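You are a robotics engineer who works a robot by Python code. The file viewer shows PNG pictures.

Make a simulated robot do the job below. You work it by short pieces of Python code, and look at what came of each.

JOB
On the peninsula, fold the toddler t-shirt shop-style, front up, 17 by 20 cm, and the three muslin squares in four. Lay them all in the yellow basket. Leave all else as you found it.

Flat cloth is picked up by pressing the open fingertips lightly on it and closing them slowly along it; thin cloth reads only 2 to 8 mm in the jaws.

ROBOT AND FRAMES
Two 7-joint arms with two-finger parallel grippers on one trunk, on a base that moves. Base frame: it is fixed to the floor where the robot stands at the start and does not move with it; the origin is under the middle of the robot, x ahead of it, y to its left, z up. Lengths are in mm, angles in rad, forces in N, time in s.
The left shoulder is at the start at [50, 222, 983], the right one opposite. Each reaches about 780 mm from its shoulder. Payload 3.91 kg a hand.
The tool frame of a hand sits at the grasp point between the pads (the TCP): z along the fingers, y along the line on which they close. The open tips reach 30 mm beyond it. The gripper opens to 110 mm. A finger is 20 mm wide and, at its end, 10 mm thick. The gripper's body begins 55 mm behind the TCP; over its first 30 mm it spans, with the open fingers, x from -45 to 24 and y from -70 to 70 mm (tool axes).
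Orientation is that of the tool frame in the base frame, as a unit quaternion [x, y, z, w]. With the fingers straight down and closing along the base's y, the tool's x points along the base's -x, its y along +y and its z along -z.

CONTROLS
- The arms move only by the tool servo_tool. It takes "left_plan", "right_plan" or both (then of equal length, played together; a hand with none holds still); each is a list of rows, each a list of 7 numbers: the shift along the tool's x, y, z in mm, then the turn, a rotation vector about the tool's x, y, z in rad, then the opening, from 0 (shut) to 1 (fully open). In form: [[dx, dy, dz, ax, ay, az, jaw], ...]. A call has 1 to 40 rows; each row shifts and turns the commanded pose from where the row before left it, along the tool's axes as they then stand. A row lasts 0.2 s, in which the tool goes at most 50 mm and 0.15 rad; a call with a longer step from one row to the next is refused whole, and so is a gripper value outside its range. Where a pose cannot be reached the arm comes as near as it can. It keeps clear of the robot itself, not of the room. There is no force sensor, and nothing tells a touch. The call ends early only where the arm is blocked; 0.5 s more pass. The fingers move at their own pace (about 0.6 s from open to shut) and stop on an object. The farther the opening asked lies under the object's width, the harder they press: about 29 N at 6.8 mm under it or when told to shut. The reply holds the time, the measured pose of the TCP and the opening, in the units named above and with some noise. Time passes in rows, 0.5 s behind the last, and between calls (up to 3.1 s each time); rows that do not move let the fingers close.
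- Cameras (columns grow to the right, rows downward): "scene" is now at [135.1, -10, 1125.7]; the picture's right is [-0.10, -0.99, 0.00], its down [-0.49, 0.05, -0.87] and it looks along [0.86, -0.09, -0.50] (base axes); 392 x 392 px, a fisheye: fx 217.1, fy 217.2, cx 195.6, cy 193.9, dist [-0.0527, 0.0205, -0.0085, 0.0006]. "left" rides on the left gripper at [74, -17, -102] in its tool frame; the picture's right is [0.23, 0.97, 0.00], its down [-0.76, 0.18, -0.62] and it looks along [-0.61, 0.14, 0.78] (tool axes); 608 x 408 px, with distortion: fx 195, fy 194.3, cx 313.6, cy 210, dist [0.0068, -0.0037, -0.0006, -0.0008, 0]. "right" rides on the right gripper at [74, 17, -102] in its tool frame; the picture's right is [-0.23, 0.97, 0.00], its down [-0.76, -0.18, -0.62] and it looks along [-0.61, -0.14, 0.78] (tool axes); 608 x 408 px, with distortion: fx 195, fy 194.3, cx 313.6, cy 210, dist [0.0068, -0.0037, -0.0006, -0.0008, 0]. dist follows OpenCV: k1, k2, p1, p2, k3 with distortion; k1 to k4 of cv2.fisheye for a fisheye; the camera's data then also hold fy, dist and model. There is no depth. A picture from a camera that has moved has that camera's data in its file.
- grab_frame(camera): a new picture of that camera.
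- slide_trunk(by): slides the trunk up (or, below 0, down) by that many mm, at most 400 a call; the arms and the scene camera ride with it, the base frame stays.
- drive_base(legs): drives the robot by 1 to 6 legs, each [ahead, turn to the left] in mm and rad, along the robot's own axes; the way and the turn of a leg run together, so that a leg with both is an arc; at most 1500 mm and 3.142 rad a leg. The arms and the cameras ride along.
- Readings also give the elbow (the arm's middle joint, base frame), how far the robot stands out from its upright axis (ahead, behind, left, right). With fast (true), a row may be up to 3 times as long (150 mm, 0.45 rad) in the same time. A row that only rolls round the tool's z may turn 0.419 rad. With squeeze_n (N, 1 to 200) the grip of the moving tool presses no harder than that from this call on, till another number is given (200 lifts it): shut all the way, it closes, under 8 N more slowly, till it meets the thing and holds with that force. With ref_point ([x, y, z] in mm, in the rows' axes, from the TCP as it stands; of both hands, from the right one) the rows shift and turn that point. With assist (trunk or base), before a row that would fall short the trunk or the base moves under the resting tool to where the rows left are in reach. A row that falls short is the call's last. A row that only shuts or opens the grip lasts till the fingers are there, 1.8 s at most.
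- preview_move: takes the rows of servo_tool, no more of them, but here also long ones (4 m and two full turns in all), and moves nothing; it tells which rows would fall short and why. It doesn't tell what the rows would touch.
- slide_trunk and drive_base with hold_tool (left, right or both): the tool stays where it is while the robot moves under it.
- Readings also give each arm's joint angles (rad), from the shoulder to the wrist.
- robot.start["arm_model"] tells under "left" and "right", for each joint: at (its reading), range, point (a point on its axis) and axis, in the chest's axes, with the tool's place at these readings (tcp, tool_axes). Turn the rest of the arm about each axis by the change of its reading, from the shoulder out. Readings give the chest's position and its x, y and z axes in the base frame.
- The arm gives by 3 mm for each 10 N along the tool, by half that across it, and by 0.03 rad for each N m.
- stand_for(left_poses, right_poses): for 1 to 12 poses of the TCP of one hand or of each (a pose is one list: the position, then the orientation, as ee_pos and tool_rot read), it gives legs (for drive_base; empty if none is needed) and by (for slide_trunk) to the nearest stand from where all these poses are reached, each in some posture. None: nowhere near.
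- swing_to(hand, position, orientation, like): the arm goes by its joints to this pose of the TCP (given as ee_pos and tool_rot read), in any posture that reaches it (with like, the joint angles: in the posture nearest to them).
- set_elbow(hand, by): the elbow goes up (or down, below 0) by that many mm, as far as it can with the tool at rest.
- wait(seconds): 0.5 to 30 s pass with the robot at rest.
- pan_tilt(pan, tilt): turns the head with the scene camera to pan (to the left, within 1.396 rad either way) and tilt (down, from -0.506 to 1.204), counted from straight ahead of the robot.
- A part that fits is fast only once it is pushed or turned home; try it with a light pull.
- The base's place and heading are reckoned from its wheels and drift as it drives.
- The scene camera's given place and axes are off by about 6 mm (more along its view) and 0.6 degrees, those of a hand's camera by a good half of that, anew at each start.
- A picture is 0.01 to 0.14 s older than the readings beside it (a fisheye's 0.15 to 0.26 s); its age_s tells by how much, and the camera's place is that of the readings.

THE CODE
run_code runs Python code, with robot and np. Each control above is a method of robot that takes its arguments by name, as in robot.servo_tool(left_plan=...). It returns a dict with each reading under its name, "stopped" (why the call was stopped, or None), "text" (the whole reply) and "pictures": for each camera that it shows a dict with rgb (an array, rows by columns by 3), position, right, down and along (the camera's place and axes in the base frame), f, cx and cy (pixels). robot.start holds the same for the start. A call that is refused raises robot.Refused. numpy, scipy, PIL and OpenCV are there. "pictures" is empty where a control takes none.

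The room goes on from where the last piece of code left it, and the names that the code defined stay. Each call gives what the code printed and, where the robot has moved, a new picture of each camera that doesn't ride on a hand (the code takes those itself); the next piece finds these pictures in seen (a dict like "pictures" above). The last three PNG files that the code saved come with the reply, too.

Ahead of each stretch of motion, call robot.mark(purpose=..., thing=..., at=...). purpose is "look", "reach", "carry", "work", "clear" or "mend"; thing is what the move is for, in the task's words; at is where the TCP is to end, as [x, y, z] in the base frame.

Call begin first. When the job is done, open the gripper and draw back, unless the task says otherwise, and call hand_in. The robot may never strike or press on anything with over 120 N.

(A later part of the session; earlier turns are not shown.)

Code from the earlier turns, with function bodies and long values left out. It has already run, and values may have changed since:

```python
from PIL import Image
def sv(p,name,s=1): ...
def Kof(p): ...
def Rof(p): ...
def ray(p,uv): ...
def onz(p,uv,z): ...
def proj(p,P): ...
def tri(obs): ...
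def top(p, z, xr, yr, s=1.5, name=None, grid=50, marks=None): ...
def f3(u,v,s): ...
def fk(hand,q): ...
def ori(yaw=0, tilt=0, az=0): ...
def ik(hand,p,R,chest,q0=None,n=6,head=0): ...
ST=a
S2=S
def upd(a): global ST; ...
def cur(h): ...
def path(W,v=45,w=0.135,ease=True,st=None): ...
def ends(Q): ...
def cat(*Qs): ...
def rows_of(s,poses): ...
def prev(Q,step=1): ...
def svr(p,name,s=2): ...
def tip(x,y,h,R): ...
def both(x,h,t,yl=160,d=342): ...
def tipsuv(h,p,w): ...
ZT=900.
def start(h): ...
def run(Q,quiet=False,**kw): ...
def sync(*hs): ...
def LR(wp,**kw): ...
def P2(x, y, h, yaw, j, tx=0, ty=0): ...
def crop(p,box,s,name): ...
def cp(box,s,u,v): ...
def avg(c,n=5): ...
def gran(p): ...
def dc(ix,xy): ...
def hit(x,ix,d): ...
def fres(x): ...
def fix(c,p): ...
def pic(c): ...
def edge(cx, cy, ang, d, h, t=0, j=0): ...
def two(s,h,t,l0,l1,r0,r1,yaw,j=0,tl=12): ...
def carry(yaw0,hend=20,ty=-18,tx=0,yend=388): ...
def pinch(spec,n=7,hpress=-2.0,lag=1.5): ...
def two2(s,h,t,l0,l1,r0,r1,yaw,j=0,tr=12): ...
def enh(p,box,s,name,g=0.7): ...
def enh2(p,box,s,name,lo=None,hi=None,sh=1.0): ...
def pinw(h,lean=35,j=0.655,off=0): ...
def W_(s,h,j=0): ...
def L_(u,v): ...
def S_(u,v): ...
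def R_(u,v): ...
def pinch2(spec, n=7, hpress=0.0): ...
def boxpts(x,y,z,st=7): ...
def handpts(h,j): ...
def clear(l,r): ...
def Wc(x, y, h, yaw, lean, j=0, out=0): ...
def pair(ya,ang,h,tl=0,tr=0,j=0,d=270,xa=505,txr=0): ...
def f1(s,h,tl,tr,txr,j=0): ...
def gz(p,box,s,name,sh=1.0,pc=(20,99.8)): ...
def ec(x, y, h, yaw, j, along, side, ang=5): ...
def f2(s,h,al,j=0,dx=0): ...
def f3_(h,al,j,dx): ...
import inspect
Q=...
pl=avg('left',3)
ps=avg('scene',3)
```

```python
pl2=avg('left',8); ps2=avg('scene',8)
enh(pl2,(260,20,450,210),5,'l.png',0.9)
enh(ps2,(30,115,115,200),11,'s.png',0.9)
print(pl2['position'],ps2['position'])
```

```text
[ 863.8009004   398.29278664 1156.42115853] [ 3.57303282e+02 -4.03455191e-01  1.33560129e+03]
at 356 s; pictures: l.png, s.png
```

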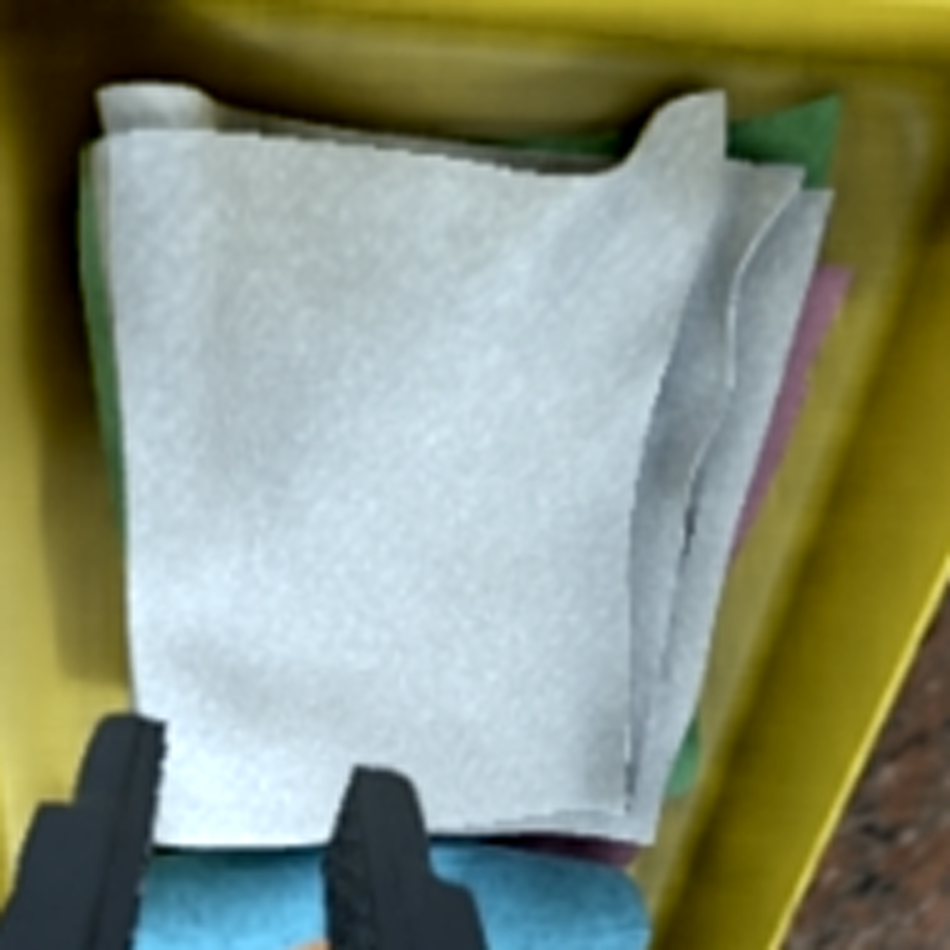

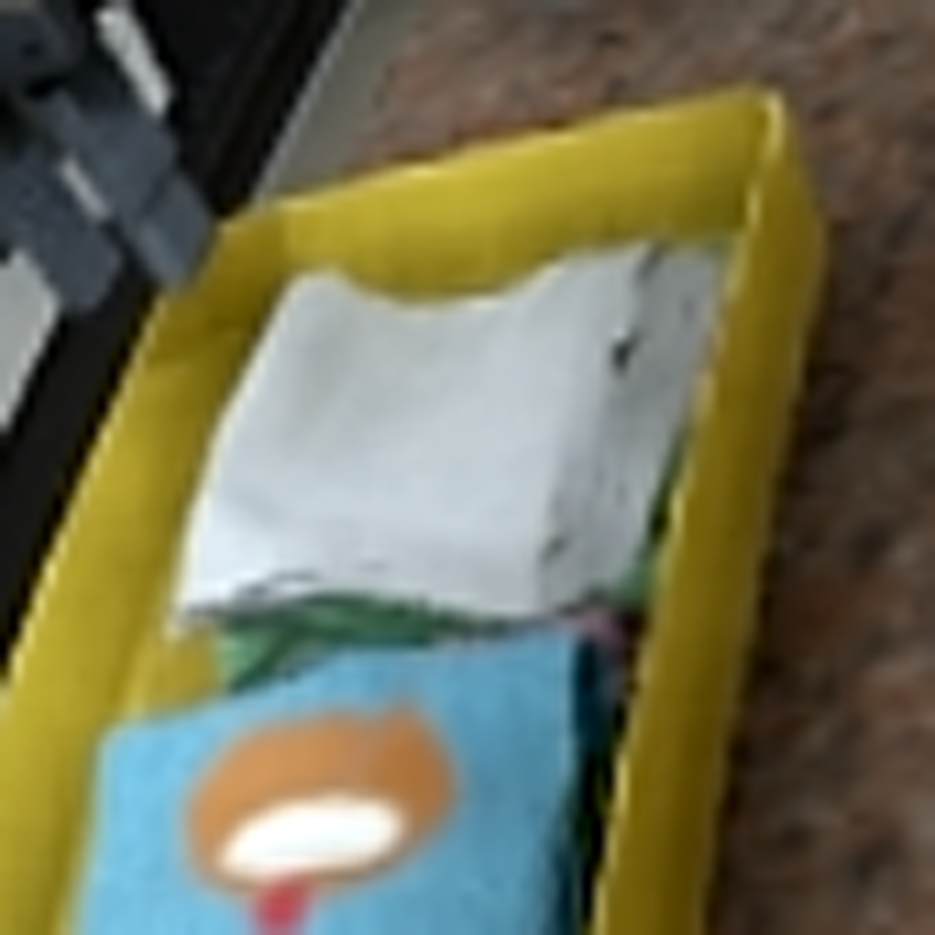

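```python
L=lambda u,v:np.array([[260+u/5-.5,20+v/5-.5]]); S=lambda u,v:np.array([[30+u/11-.5,115+v/11-.5]])
for n,a,b in [('top corner',(724,92),(648,243)),('bottom corner',(832,190),(735,258)),('near right top',(628,808),(540,612)),('near right bottom',(655,843),(580,600)),('far left',(100,90),(305,272)),('near left',(150,845),(178,612))]:
    X,e=tri([(pl2,L(*a)),(ps2,S(*b))]); print(n,X.round(0),np.round(e,1))
for z in (15,20,25,30,35):
    print(z,[onz(pl2,L(*a),ZT+z)[0][:2].round(0).tolist() for a in [(724,92),(803,168),(832,190),(628,808),(655,843),(100,90),(150,845)]])
```

```text
top corner [891. 292. 913.] [0.8 0.8]
bottom corner [880. 262. 910.] [0.1 0.1]
near right top [739. 276. 927.] [7.8 7.8]
near right bottom [734. 264. 932.] [3.6 3.6]
far left [881. 408. 937.] [1.7 1.7]
near left [739. 399. 944.] [2. 2.]
15 [[892.0, 292.0], [882.0, 272.0], [879.0, 264.0], [738.0, 263.0], [726.0, 251.0], [881.0, 411.0], [721.0, 400.0]]
20 [[891.0, 295.0], [882.0, 275.0], [879.0, 267.0], [740.0, 266.0], [729.0, 254.0], [881.0, 411.0], [724.0, 400.0]]
25 [[891.0, 297.0], [881.0, 277.0], [879.0, 270.0], [743.0, 269.0], [732.0, 257.0], [881.0, 410.0], [727.0, 400.0]]
30 [[890.0, 299.0], [881.0, 280.0], [878.0, 273.0], [746.0, 271.0], [735.0, 260.0], [880.0, 410.0], [730.0, 400.0]]
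35 [[889.0, 301.0], [881.0, 282.0], [878.0, 275.0], [748.0, 274.0], [738.0, 263.0], [880.0, 410.0], [733.0, 400.0]]
at 356 s; pictures: none, as the robot has not moved
```

```python
import types
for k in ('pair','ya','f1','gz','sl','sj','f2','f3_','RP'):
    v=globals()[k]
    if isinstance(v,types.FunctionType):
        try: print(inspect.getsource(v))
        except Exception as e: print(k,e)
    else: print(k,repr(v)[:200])
for k in ('WP','WP2'):
    v=globals()[k]
    try: print(k,[((q[0]+30*q[1][:,2]-[0,0,ZT]).round(1).tolist(),round(q[2],2)) for q in v])
    except Exception as e: print(k,e)
top(pl2,ZT+15,(800,910),(240,420),5,'t.png',grid=10)
```

```text
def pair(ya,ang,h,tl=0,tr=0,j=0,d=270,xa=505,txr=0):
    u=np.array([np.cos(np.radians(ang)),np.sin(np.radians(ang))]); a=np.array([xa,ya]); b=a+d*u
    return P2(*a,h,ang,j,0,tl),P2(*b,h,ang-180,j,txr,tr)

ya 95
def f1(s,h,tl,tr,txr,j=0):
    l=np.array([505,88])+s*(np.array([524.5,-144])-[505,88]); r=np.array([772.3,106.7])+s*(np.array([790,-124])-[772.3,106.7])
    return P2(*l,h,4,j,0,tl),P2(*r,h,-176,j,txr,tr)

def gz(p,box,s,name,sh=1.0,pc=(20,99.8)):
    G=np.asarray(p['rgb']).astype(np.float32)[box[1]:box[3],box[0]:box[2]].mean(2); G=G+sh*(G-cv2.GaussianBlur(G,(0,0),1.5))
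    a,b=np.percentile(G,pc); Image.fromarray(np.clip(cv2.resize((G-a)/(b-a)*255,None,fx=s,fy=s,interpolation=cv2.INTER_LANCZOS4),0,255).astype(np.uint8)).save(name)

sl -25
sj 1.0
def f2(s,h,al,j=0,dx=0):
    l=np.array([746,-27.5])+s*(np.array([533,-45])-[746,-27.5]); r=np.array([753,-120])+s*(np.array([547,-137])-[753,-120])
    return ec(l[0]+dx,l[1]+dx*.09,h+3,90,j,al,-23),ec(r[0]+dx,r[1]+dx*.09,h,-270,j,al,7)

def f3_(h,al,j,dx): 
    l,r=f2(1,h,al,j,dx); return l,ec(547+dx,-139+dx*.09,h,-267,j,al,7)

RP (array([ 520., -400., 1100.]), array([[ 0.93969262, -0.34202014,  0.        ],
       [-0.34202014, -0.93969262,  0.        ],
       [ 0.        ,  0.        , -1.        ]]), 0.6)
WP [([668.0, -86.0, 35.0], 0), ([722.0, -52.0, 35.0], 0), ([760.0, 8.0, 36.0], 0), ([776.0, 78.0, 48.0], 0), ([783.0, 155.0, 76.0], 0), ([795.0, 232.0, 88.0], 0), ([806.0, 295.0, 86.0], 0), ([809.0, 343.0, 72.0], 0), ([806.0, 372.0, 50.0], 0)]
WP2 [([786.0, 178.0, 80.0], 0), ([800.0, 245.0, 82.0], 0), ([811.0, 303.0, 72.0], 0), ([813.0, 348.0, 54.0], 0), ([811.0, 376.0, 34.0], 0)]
at 356 s; pictures: t.png
```

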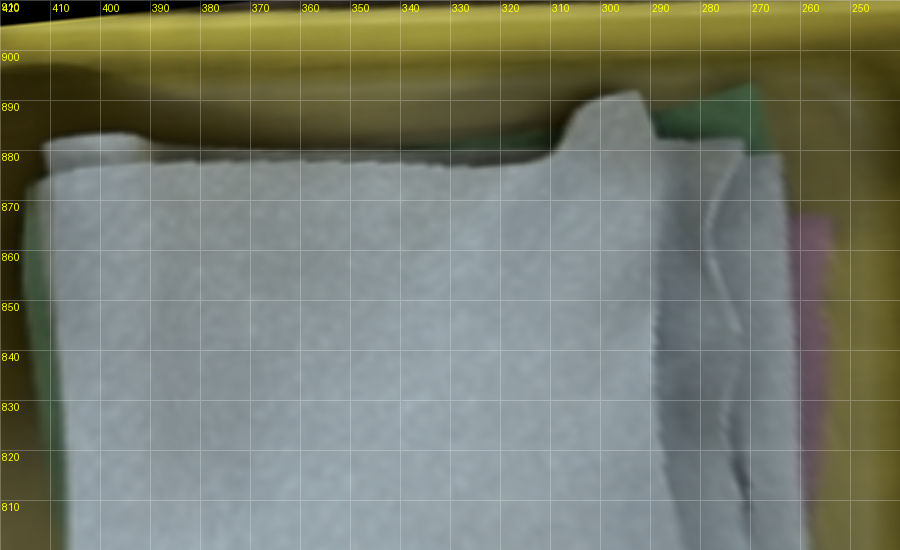

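```python
def two_tips(a,b,h,tx=4):
    a=np.array(a,float); b=np.array(b,float); d=b-a; j=(np.linalg.norm(d)-10)/110; yaw=180+np.degrees(np.arctan2(d[0],-d[1])); m=(a+b)/2
    return P2(m[0],m[1],h,yaw,j,tx,0)
A_=(863,362); B0=(870,304); B1=(860,285)
for tx in (4,7,10):
    Q=path({'left':[two_tips(A_,B0,50,tx),two_tips(A_,B0,20,tx),two_tips(A_,B0,9,tx)]},v=[40,20,8])
    Q2=path({'left':[two_tips(A_,B1,9,tx)]},v=[2],st=ends(Q))
    prev(cat(Q,Q2))
print(two_tips(A_,B0,9),two_tips(A_,B1,9))
```

```text
preview 14 rows, step 1 : every row is in reach
preview 14 rows, step 1 : every row is in reach
preview 14 rows, step 1 : every row is in reach
(array([864.40730579, 333.        , 938.92692151]), array([[ 0.99037721,  0.11952828,  0.06975647],
       [ 0.11982016, -0.99279561,  0.        ],
       [ 0.06925392,  0.00835823, -0.99756405]]), np.float64(0.44018987887194655)) (array([859.40730579, 323.5       , 938.92692151]), array([[ 0.99680778, -0.03883667,  0.06975647],
       [-0.0389315 , -0.99924188,  0.        ],
       [ 0.06970359, -0.00271572, -0.99756405]]), np.float64(0.6096219945203085))
at 356 s; pictures: scene
```

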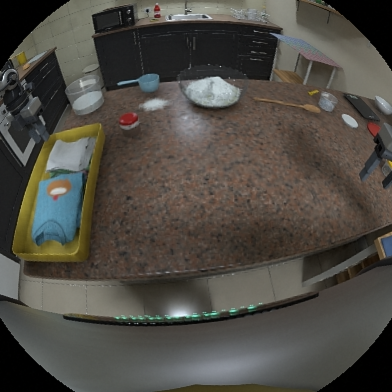

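```python
T0=two_tips(A_,B0,10,4)
robot.mark(purpose='work',thing='white muslin square',at=[float(v) for v in T0[0]])
Q=path({'left':[two_tips((857,365),(863,307),62,4),two_tips(A_,B0,24,4),T0]},v=[42,24,9])
run(Q)
pl3=avg('left',4)
enh(pl3,(200,60,460,280),4,'l.png',0.9)
top(pl3,ZT+12,(800,910),(240,420),5,'t.png',grid=10)
```

```text
left at [864.7 333.6 942. ] err [0.3 0.6 2.1] rot err 0.01 w 48.5 q [1.428, 0.435, -1.724, 0.496, -1.45, 1.295, 0.178]
clock 357.9 rows 7 chest [244.7, 0.7, 1232.7]
at 358 s; pictures: scene, l.png, t.png
```

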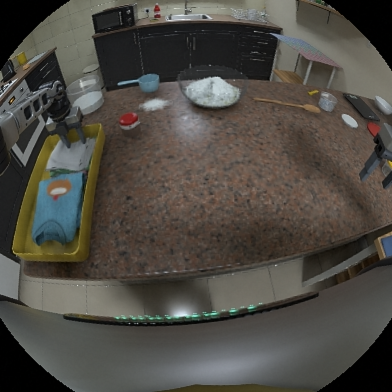

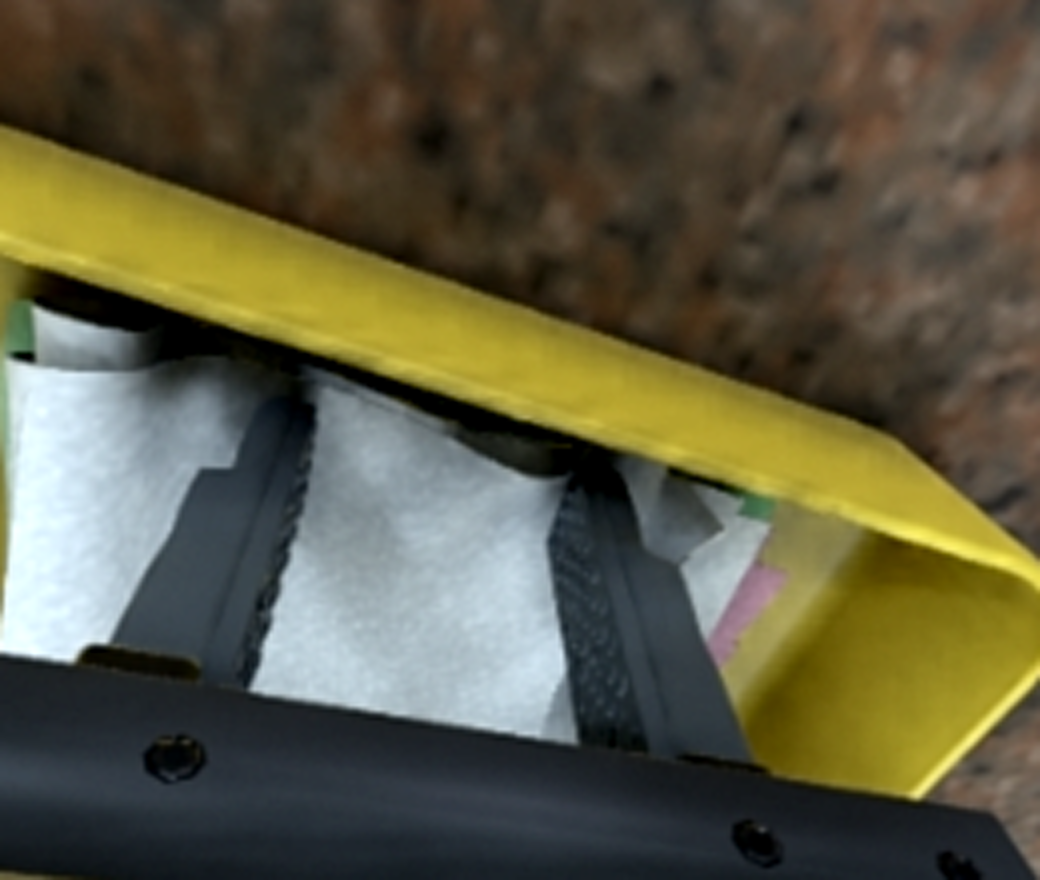

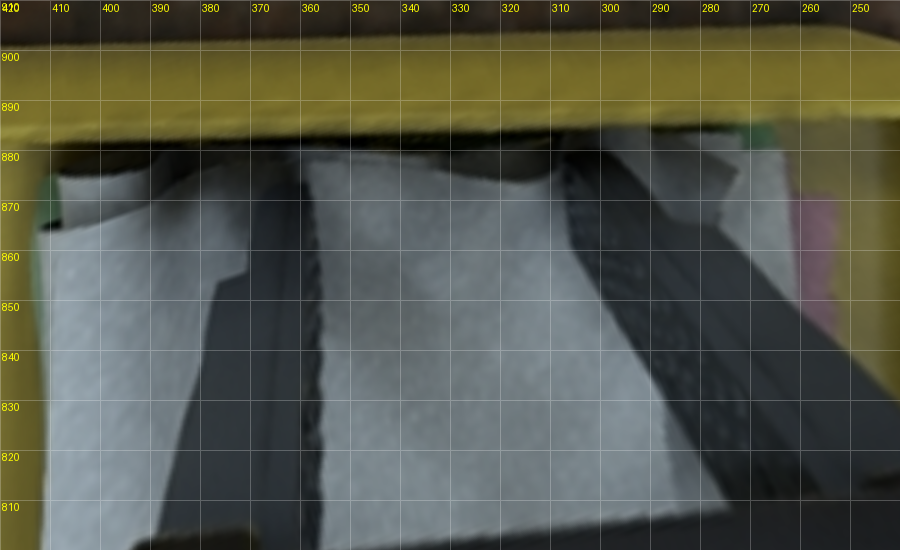

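```python
T1=two_tips(A_,B1,10,4)
robot.mark(purpose='work',thing='white muslin square',at=[float(v) for v in T1[0]])
Qa=path({'left':[T1]},v=[1.7])
run(Qa)
pl4=avg('left',3)
enh(pl4,(200,60,460,280),4,'l0.png',0.9)
```

```text
left at [860.4 324.1 942. ] err [1.  0.6 2.1] rot err 0.005 w 65.9 q [1.436, 0.475, -1.73, 0.609, -1.47, 1.283, 0.096]
clock 360.1 rows 8 chest [244.9, 0.8, 1232.6]
at 360 s; pictures: scene, l0.png
```

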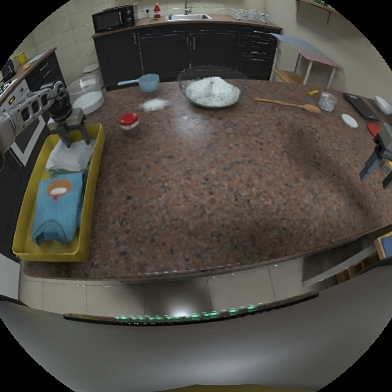

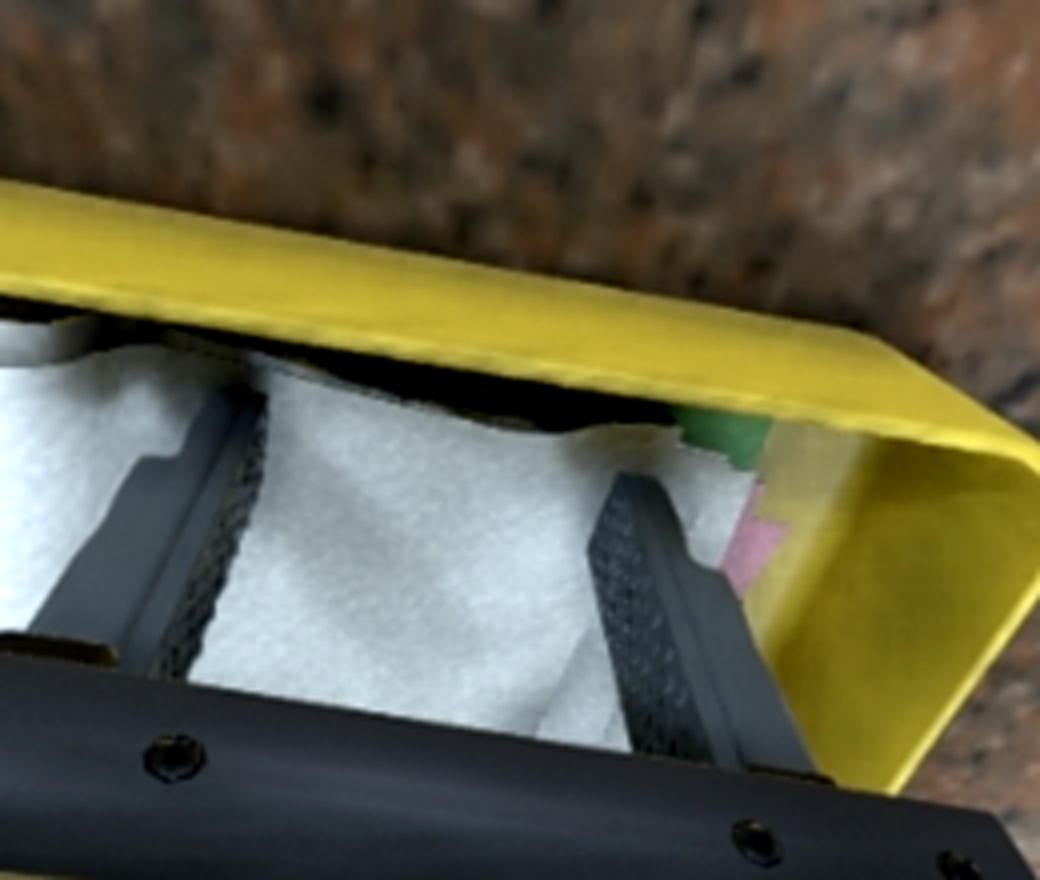

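```python
E_=P2(700,350,215,178,0.8,3,0)
robot.mark(purpose='clear',thing='white muslin square',at=[float(v) for v in E_[0]])
Q=path({'left':[two_tips(A_,B1,38,4),two_tips((850,364),(847,287),80,4),P2(785,338,160,178,0.72,3,0),E_]},v=[14,28,45,45])
prev(Q); run(Q)
pl5=avg('left',6); ps5=avg('scene',6)
sv(pl5,'l.png',2)
top(pl5,ZT+20,(470,920),(200,470),2.2,'t.png',grid=20)
enh(ps5,(5,115,115,270),7,'s.png',0.9)
```

```text
preview 10 rows, step 1 : every row is in reach
left at [ 699.1  350.7 1144. ] err [ 0.7  0.7 -1. ] rot err 0.009 w 88.1 q [1.911, 1.114, -1.688, 1.655, -1.433, 1.702, 0.501]
clock 362.7 rows 10 chest [245.5, 1.1, 1233.1]
at 363 s; pictures: scene, l.png, t.png, s.png
```

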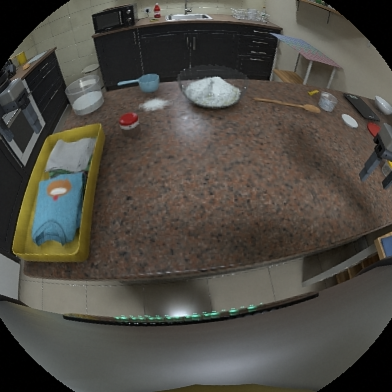

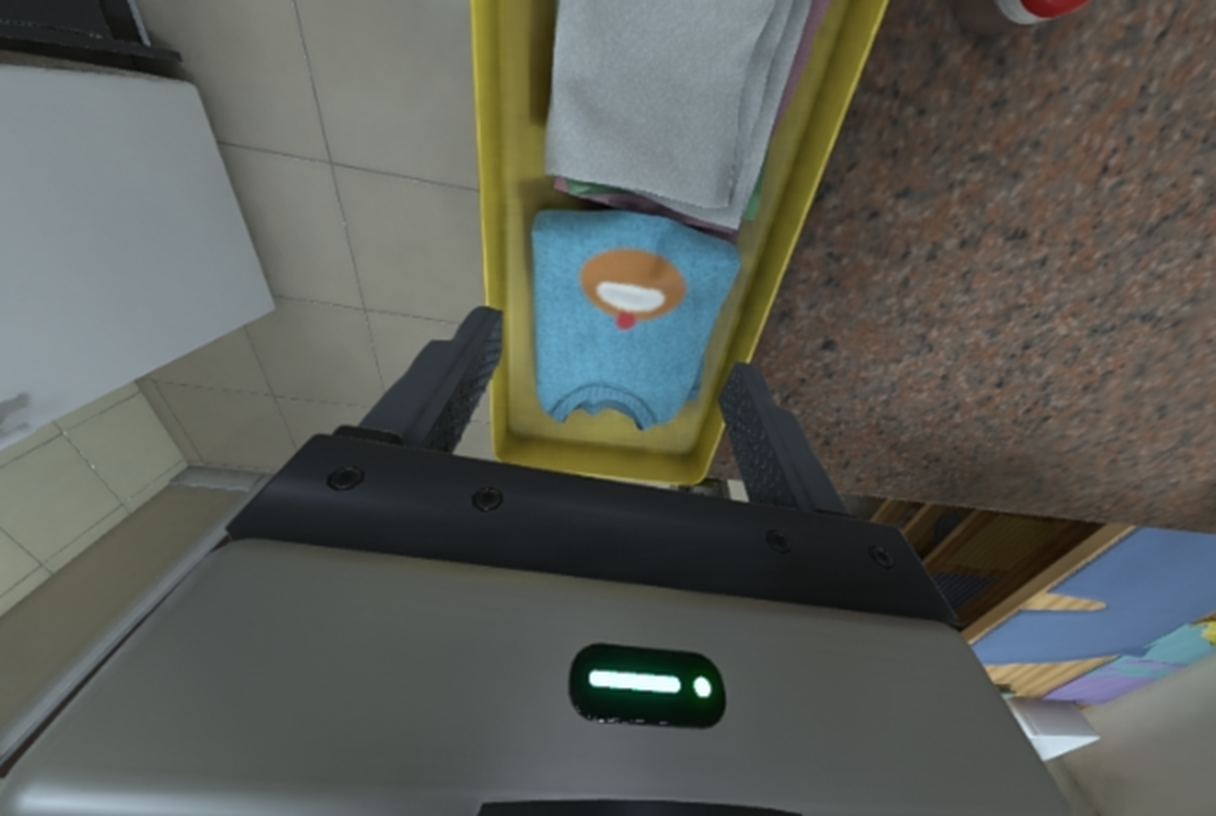

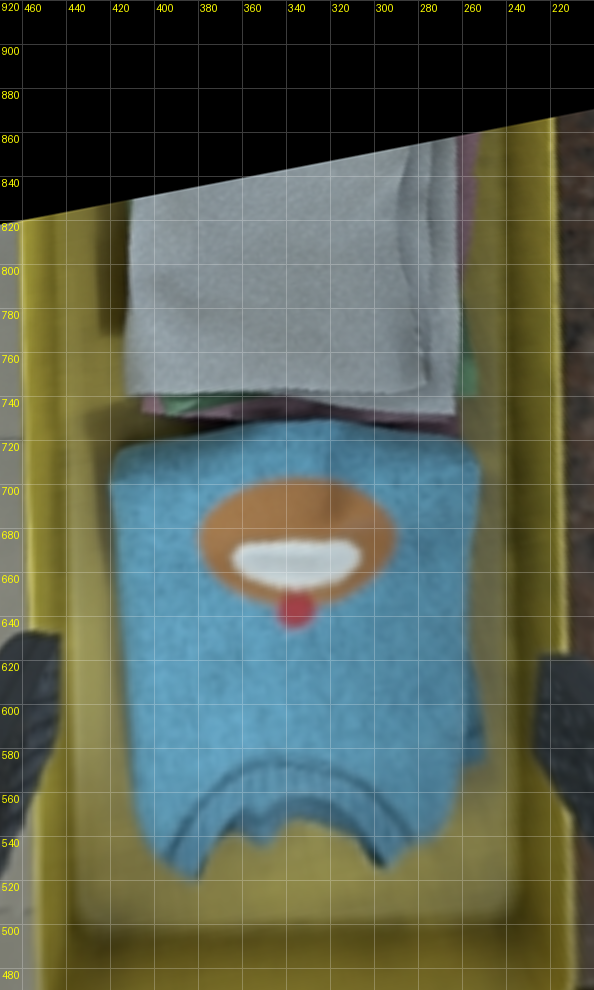

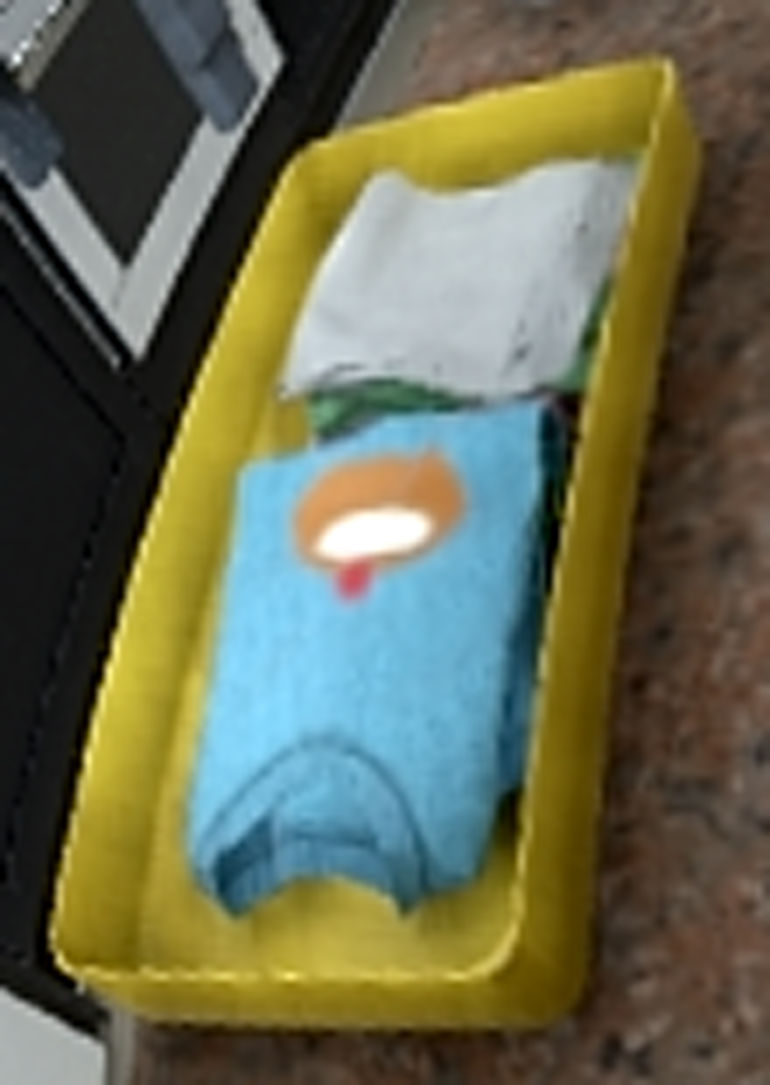

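```python
c=[(k,np.round(v['position']).tolist(),np.round(v['along'],2).tolist()) for k,v in list(globals().items()) if isinstance(v,dict) and 'rgb' in v and np.asarray(v['rgb']).shape[0]==392]
print(c)
p0=robot.start['pictures']['scene']
a=top(p0,ZT+5,(440,1350),(-900,560),0.7); b=top(ps5,ZT+5,(440,1350),(-900,560),0.7)
Image.fromarray(np.vstack([a,b])).save('cmp.png')
sv(p0,'s0.png',2); sv(ps5,'s1.png',2)
```

```text
[('S0', [135.0, -10.0, 1126.0], [0.86, -0.09, -0.5]), ('S1', [112.0, -7.0, 1335.0], [0.54, -0.05, -0.84]), ('S2', [358.0, -6.0, 1335.0], [0.54, -0.05, -0.84]), ('Sa', [357.0, -1.0, 1333.0], [0.54, -0.06, -0.84]), ('ps', [357.0, -0.0, 1336.0], [0.54, -0.06, -0.84]), ('ps2', [357.0, -0.0, 1336.0], [0.54, -0.06, -0.84]), ('ps5', [357.0, -0.0, 1336.0], [0.54, -0.06, -0.84])]
at 363 s; pictures: cmp.png, s0.png, s1.png
```

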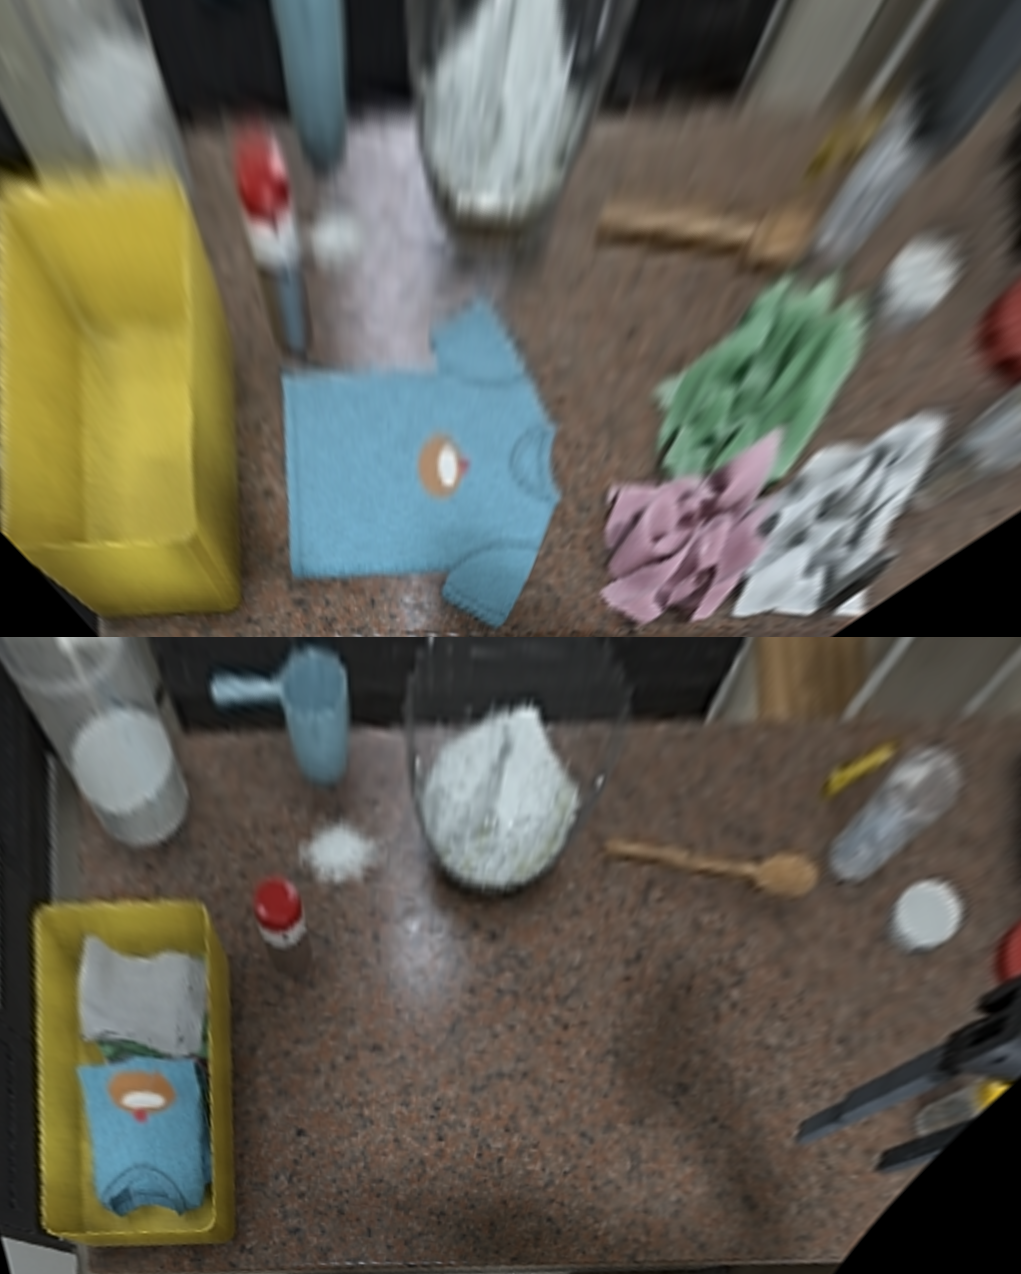

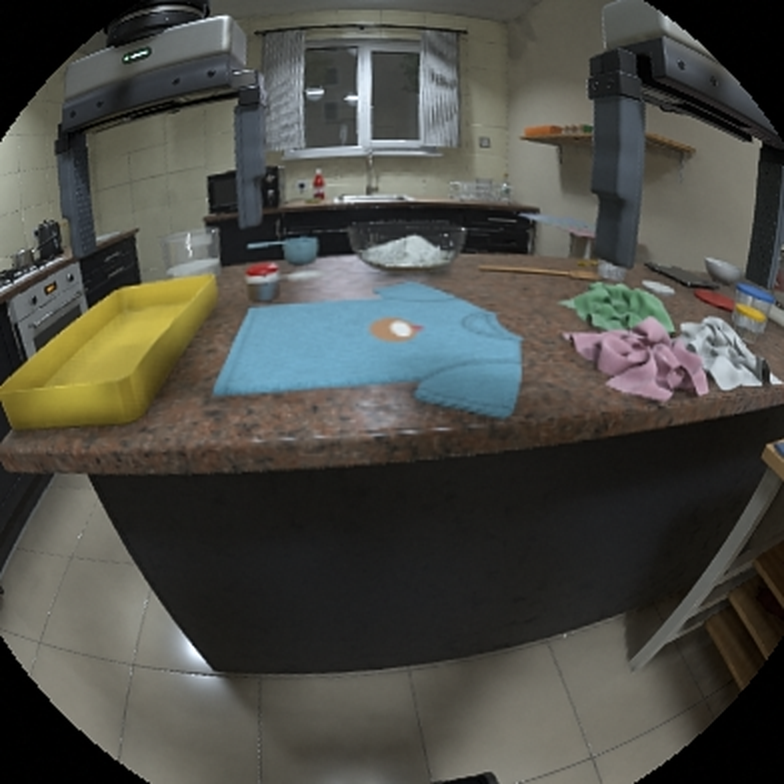

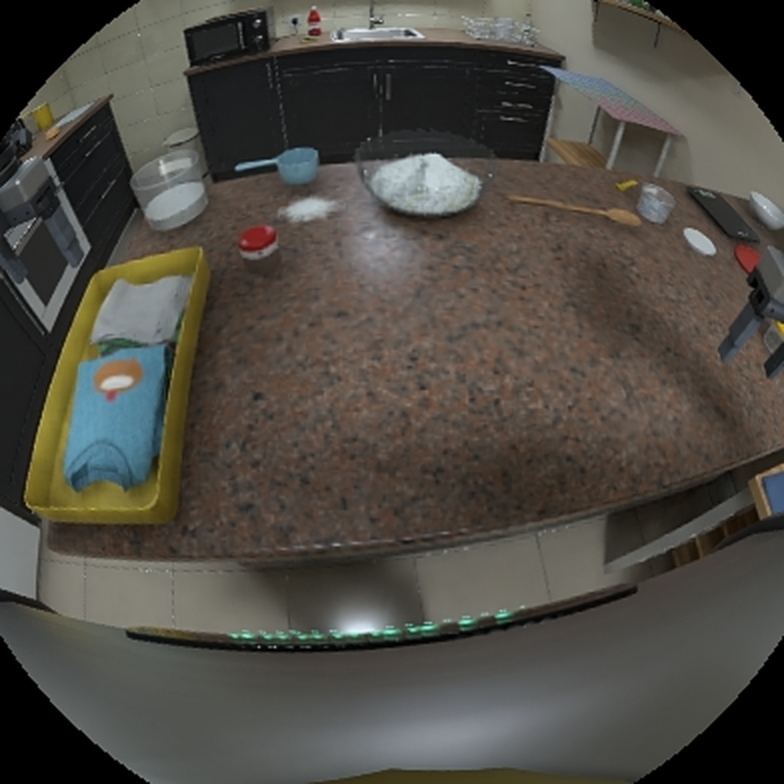

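```python
a=top(S2,ZT+5,(440,1350),(-1000,560),0.7); b=top(ps5,ZT+5,(440,1350),(-1000,560),0.7)
Image.fromarray(np.vstack([a,b])).save('cmp.png')
pr5=avg('right',3); sv(pr5,'r.png',2)
print(ST['left_width'],ST['right_width'],ST['left_ee_pos'],ST['right_ee_pos'])
```

```text
88.1 65.9 [699.1, 350.7, 1144.0] [520.3, -400.1, 1098.2]
at 363 s; pictures: cmp.png, r.png
```

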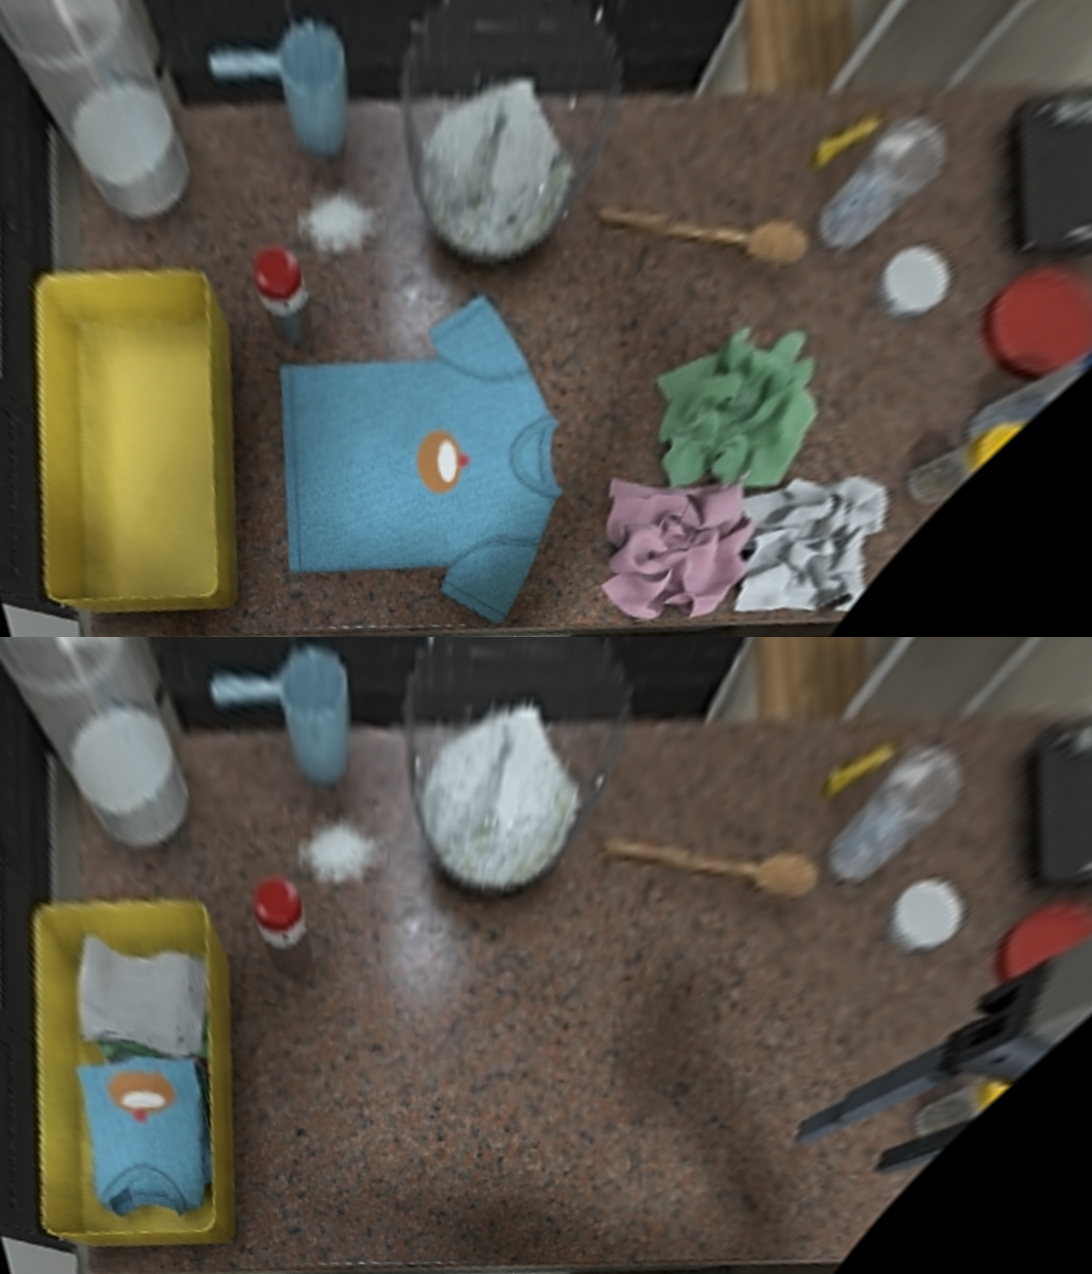

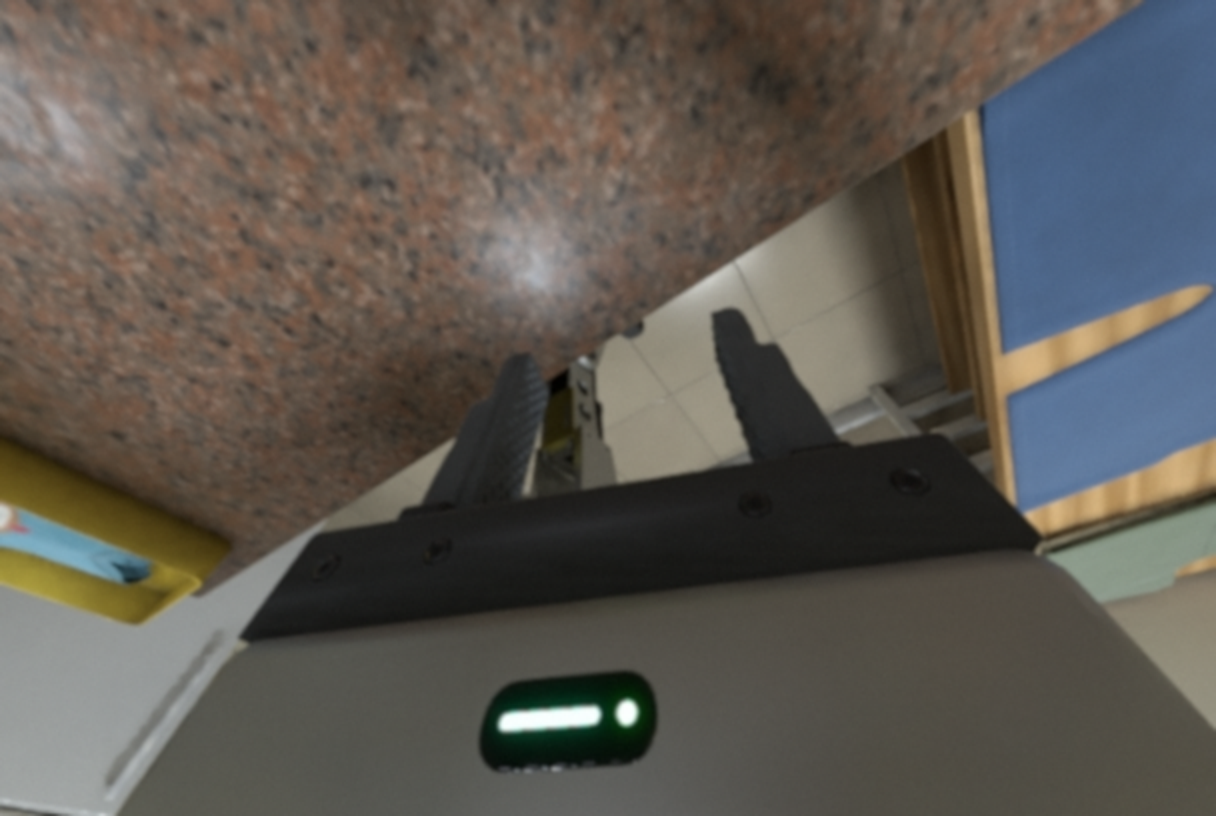

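Request:
hand_in()

```text
Handed in.
```

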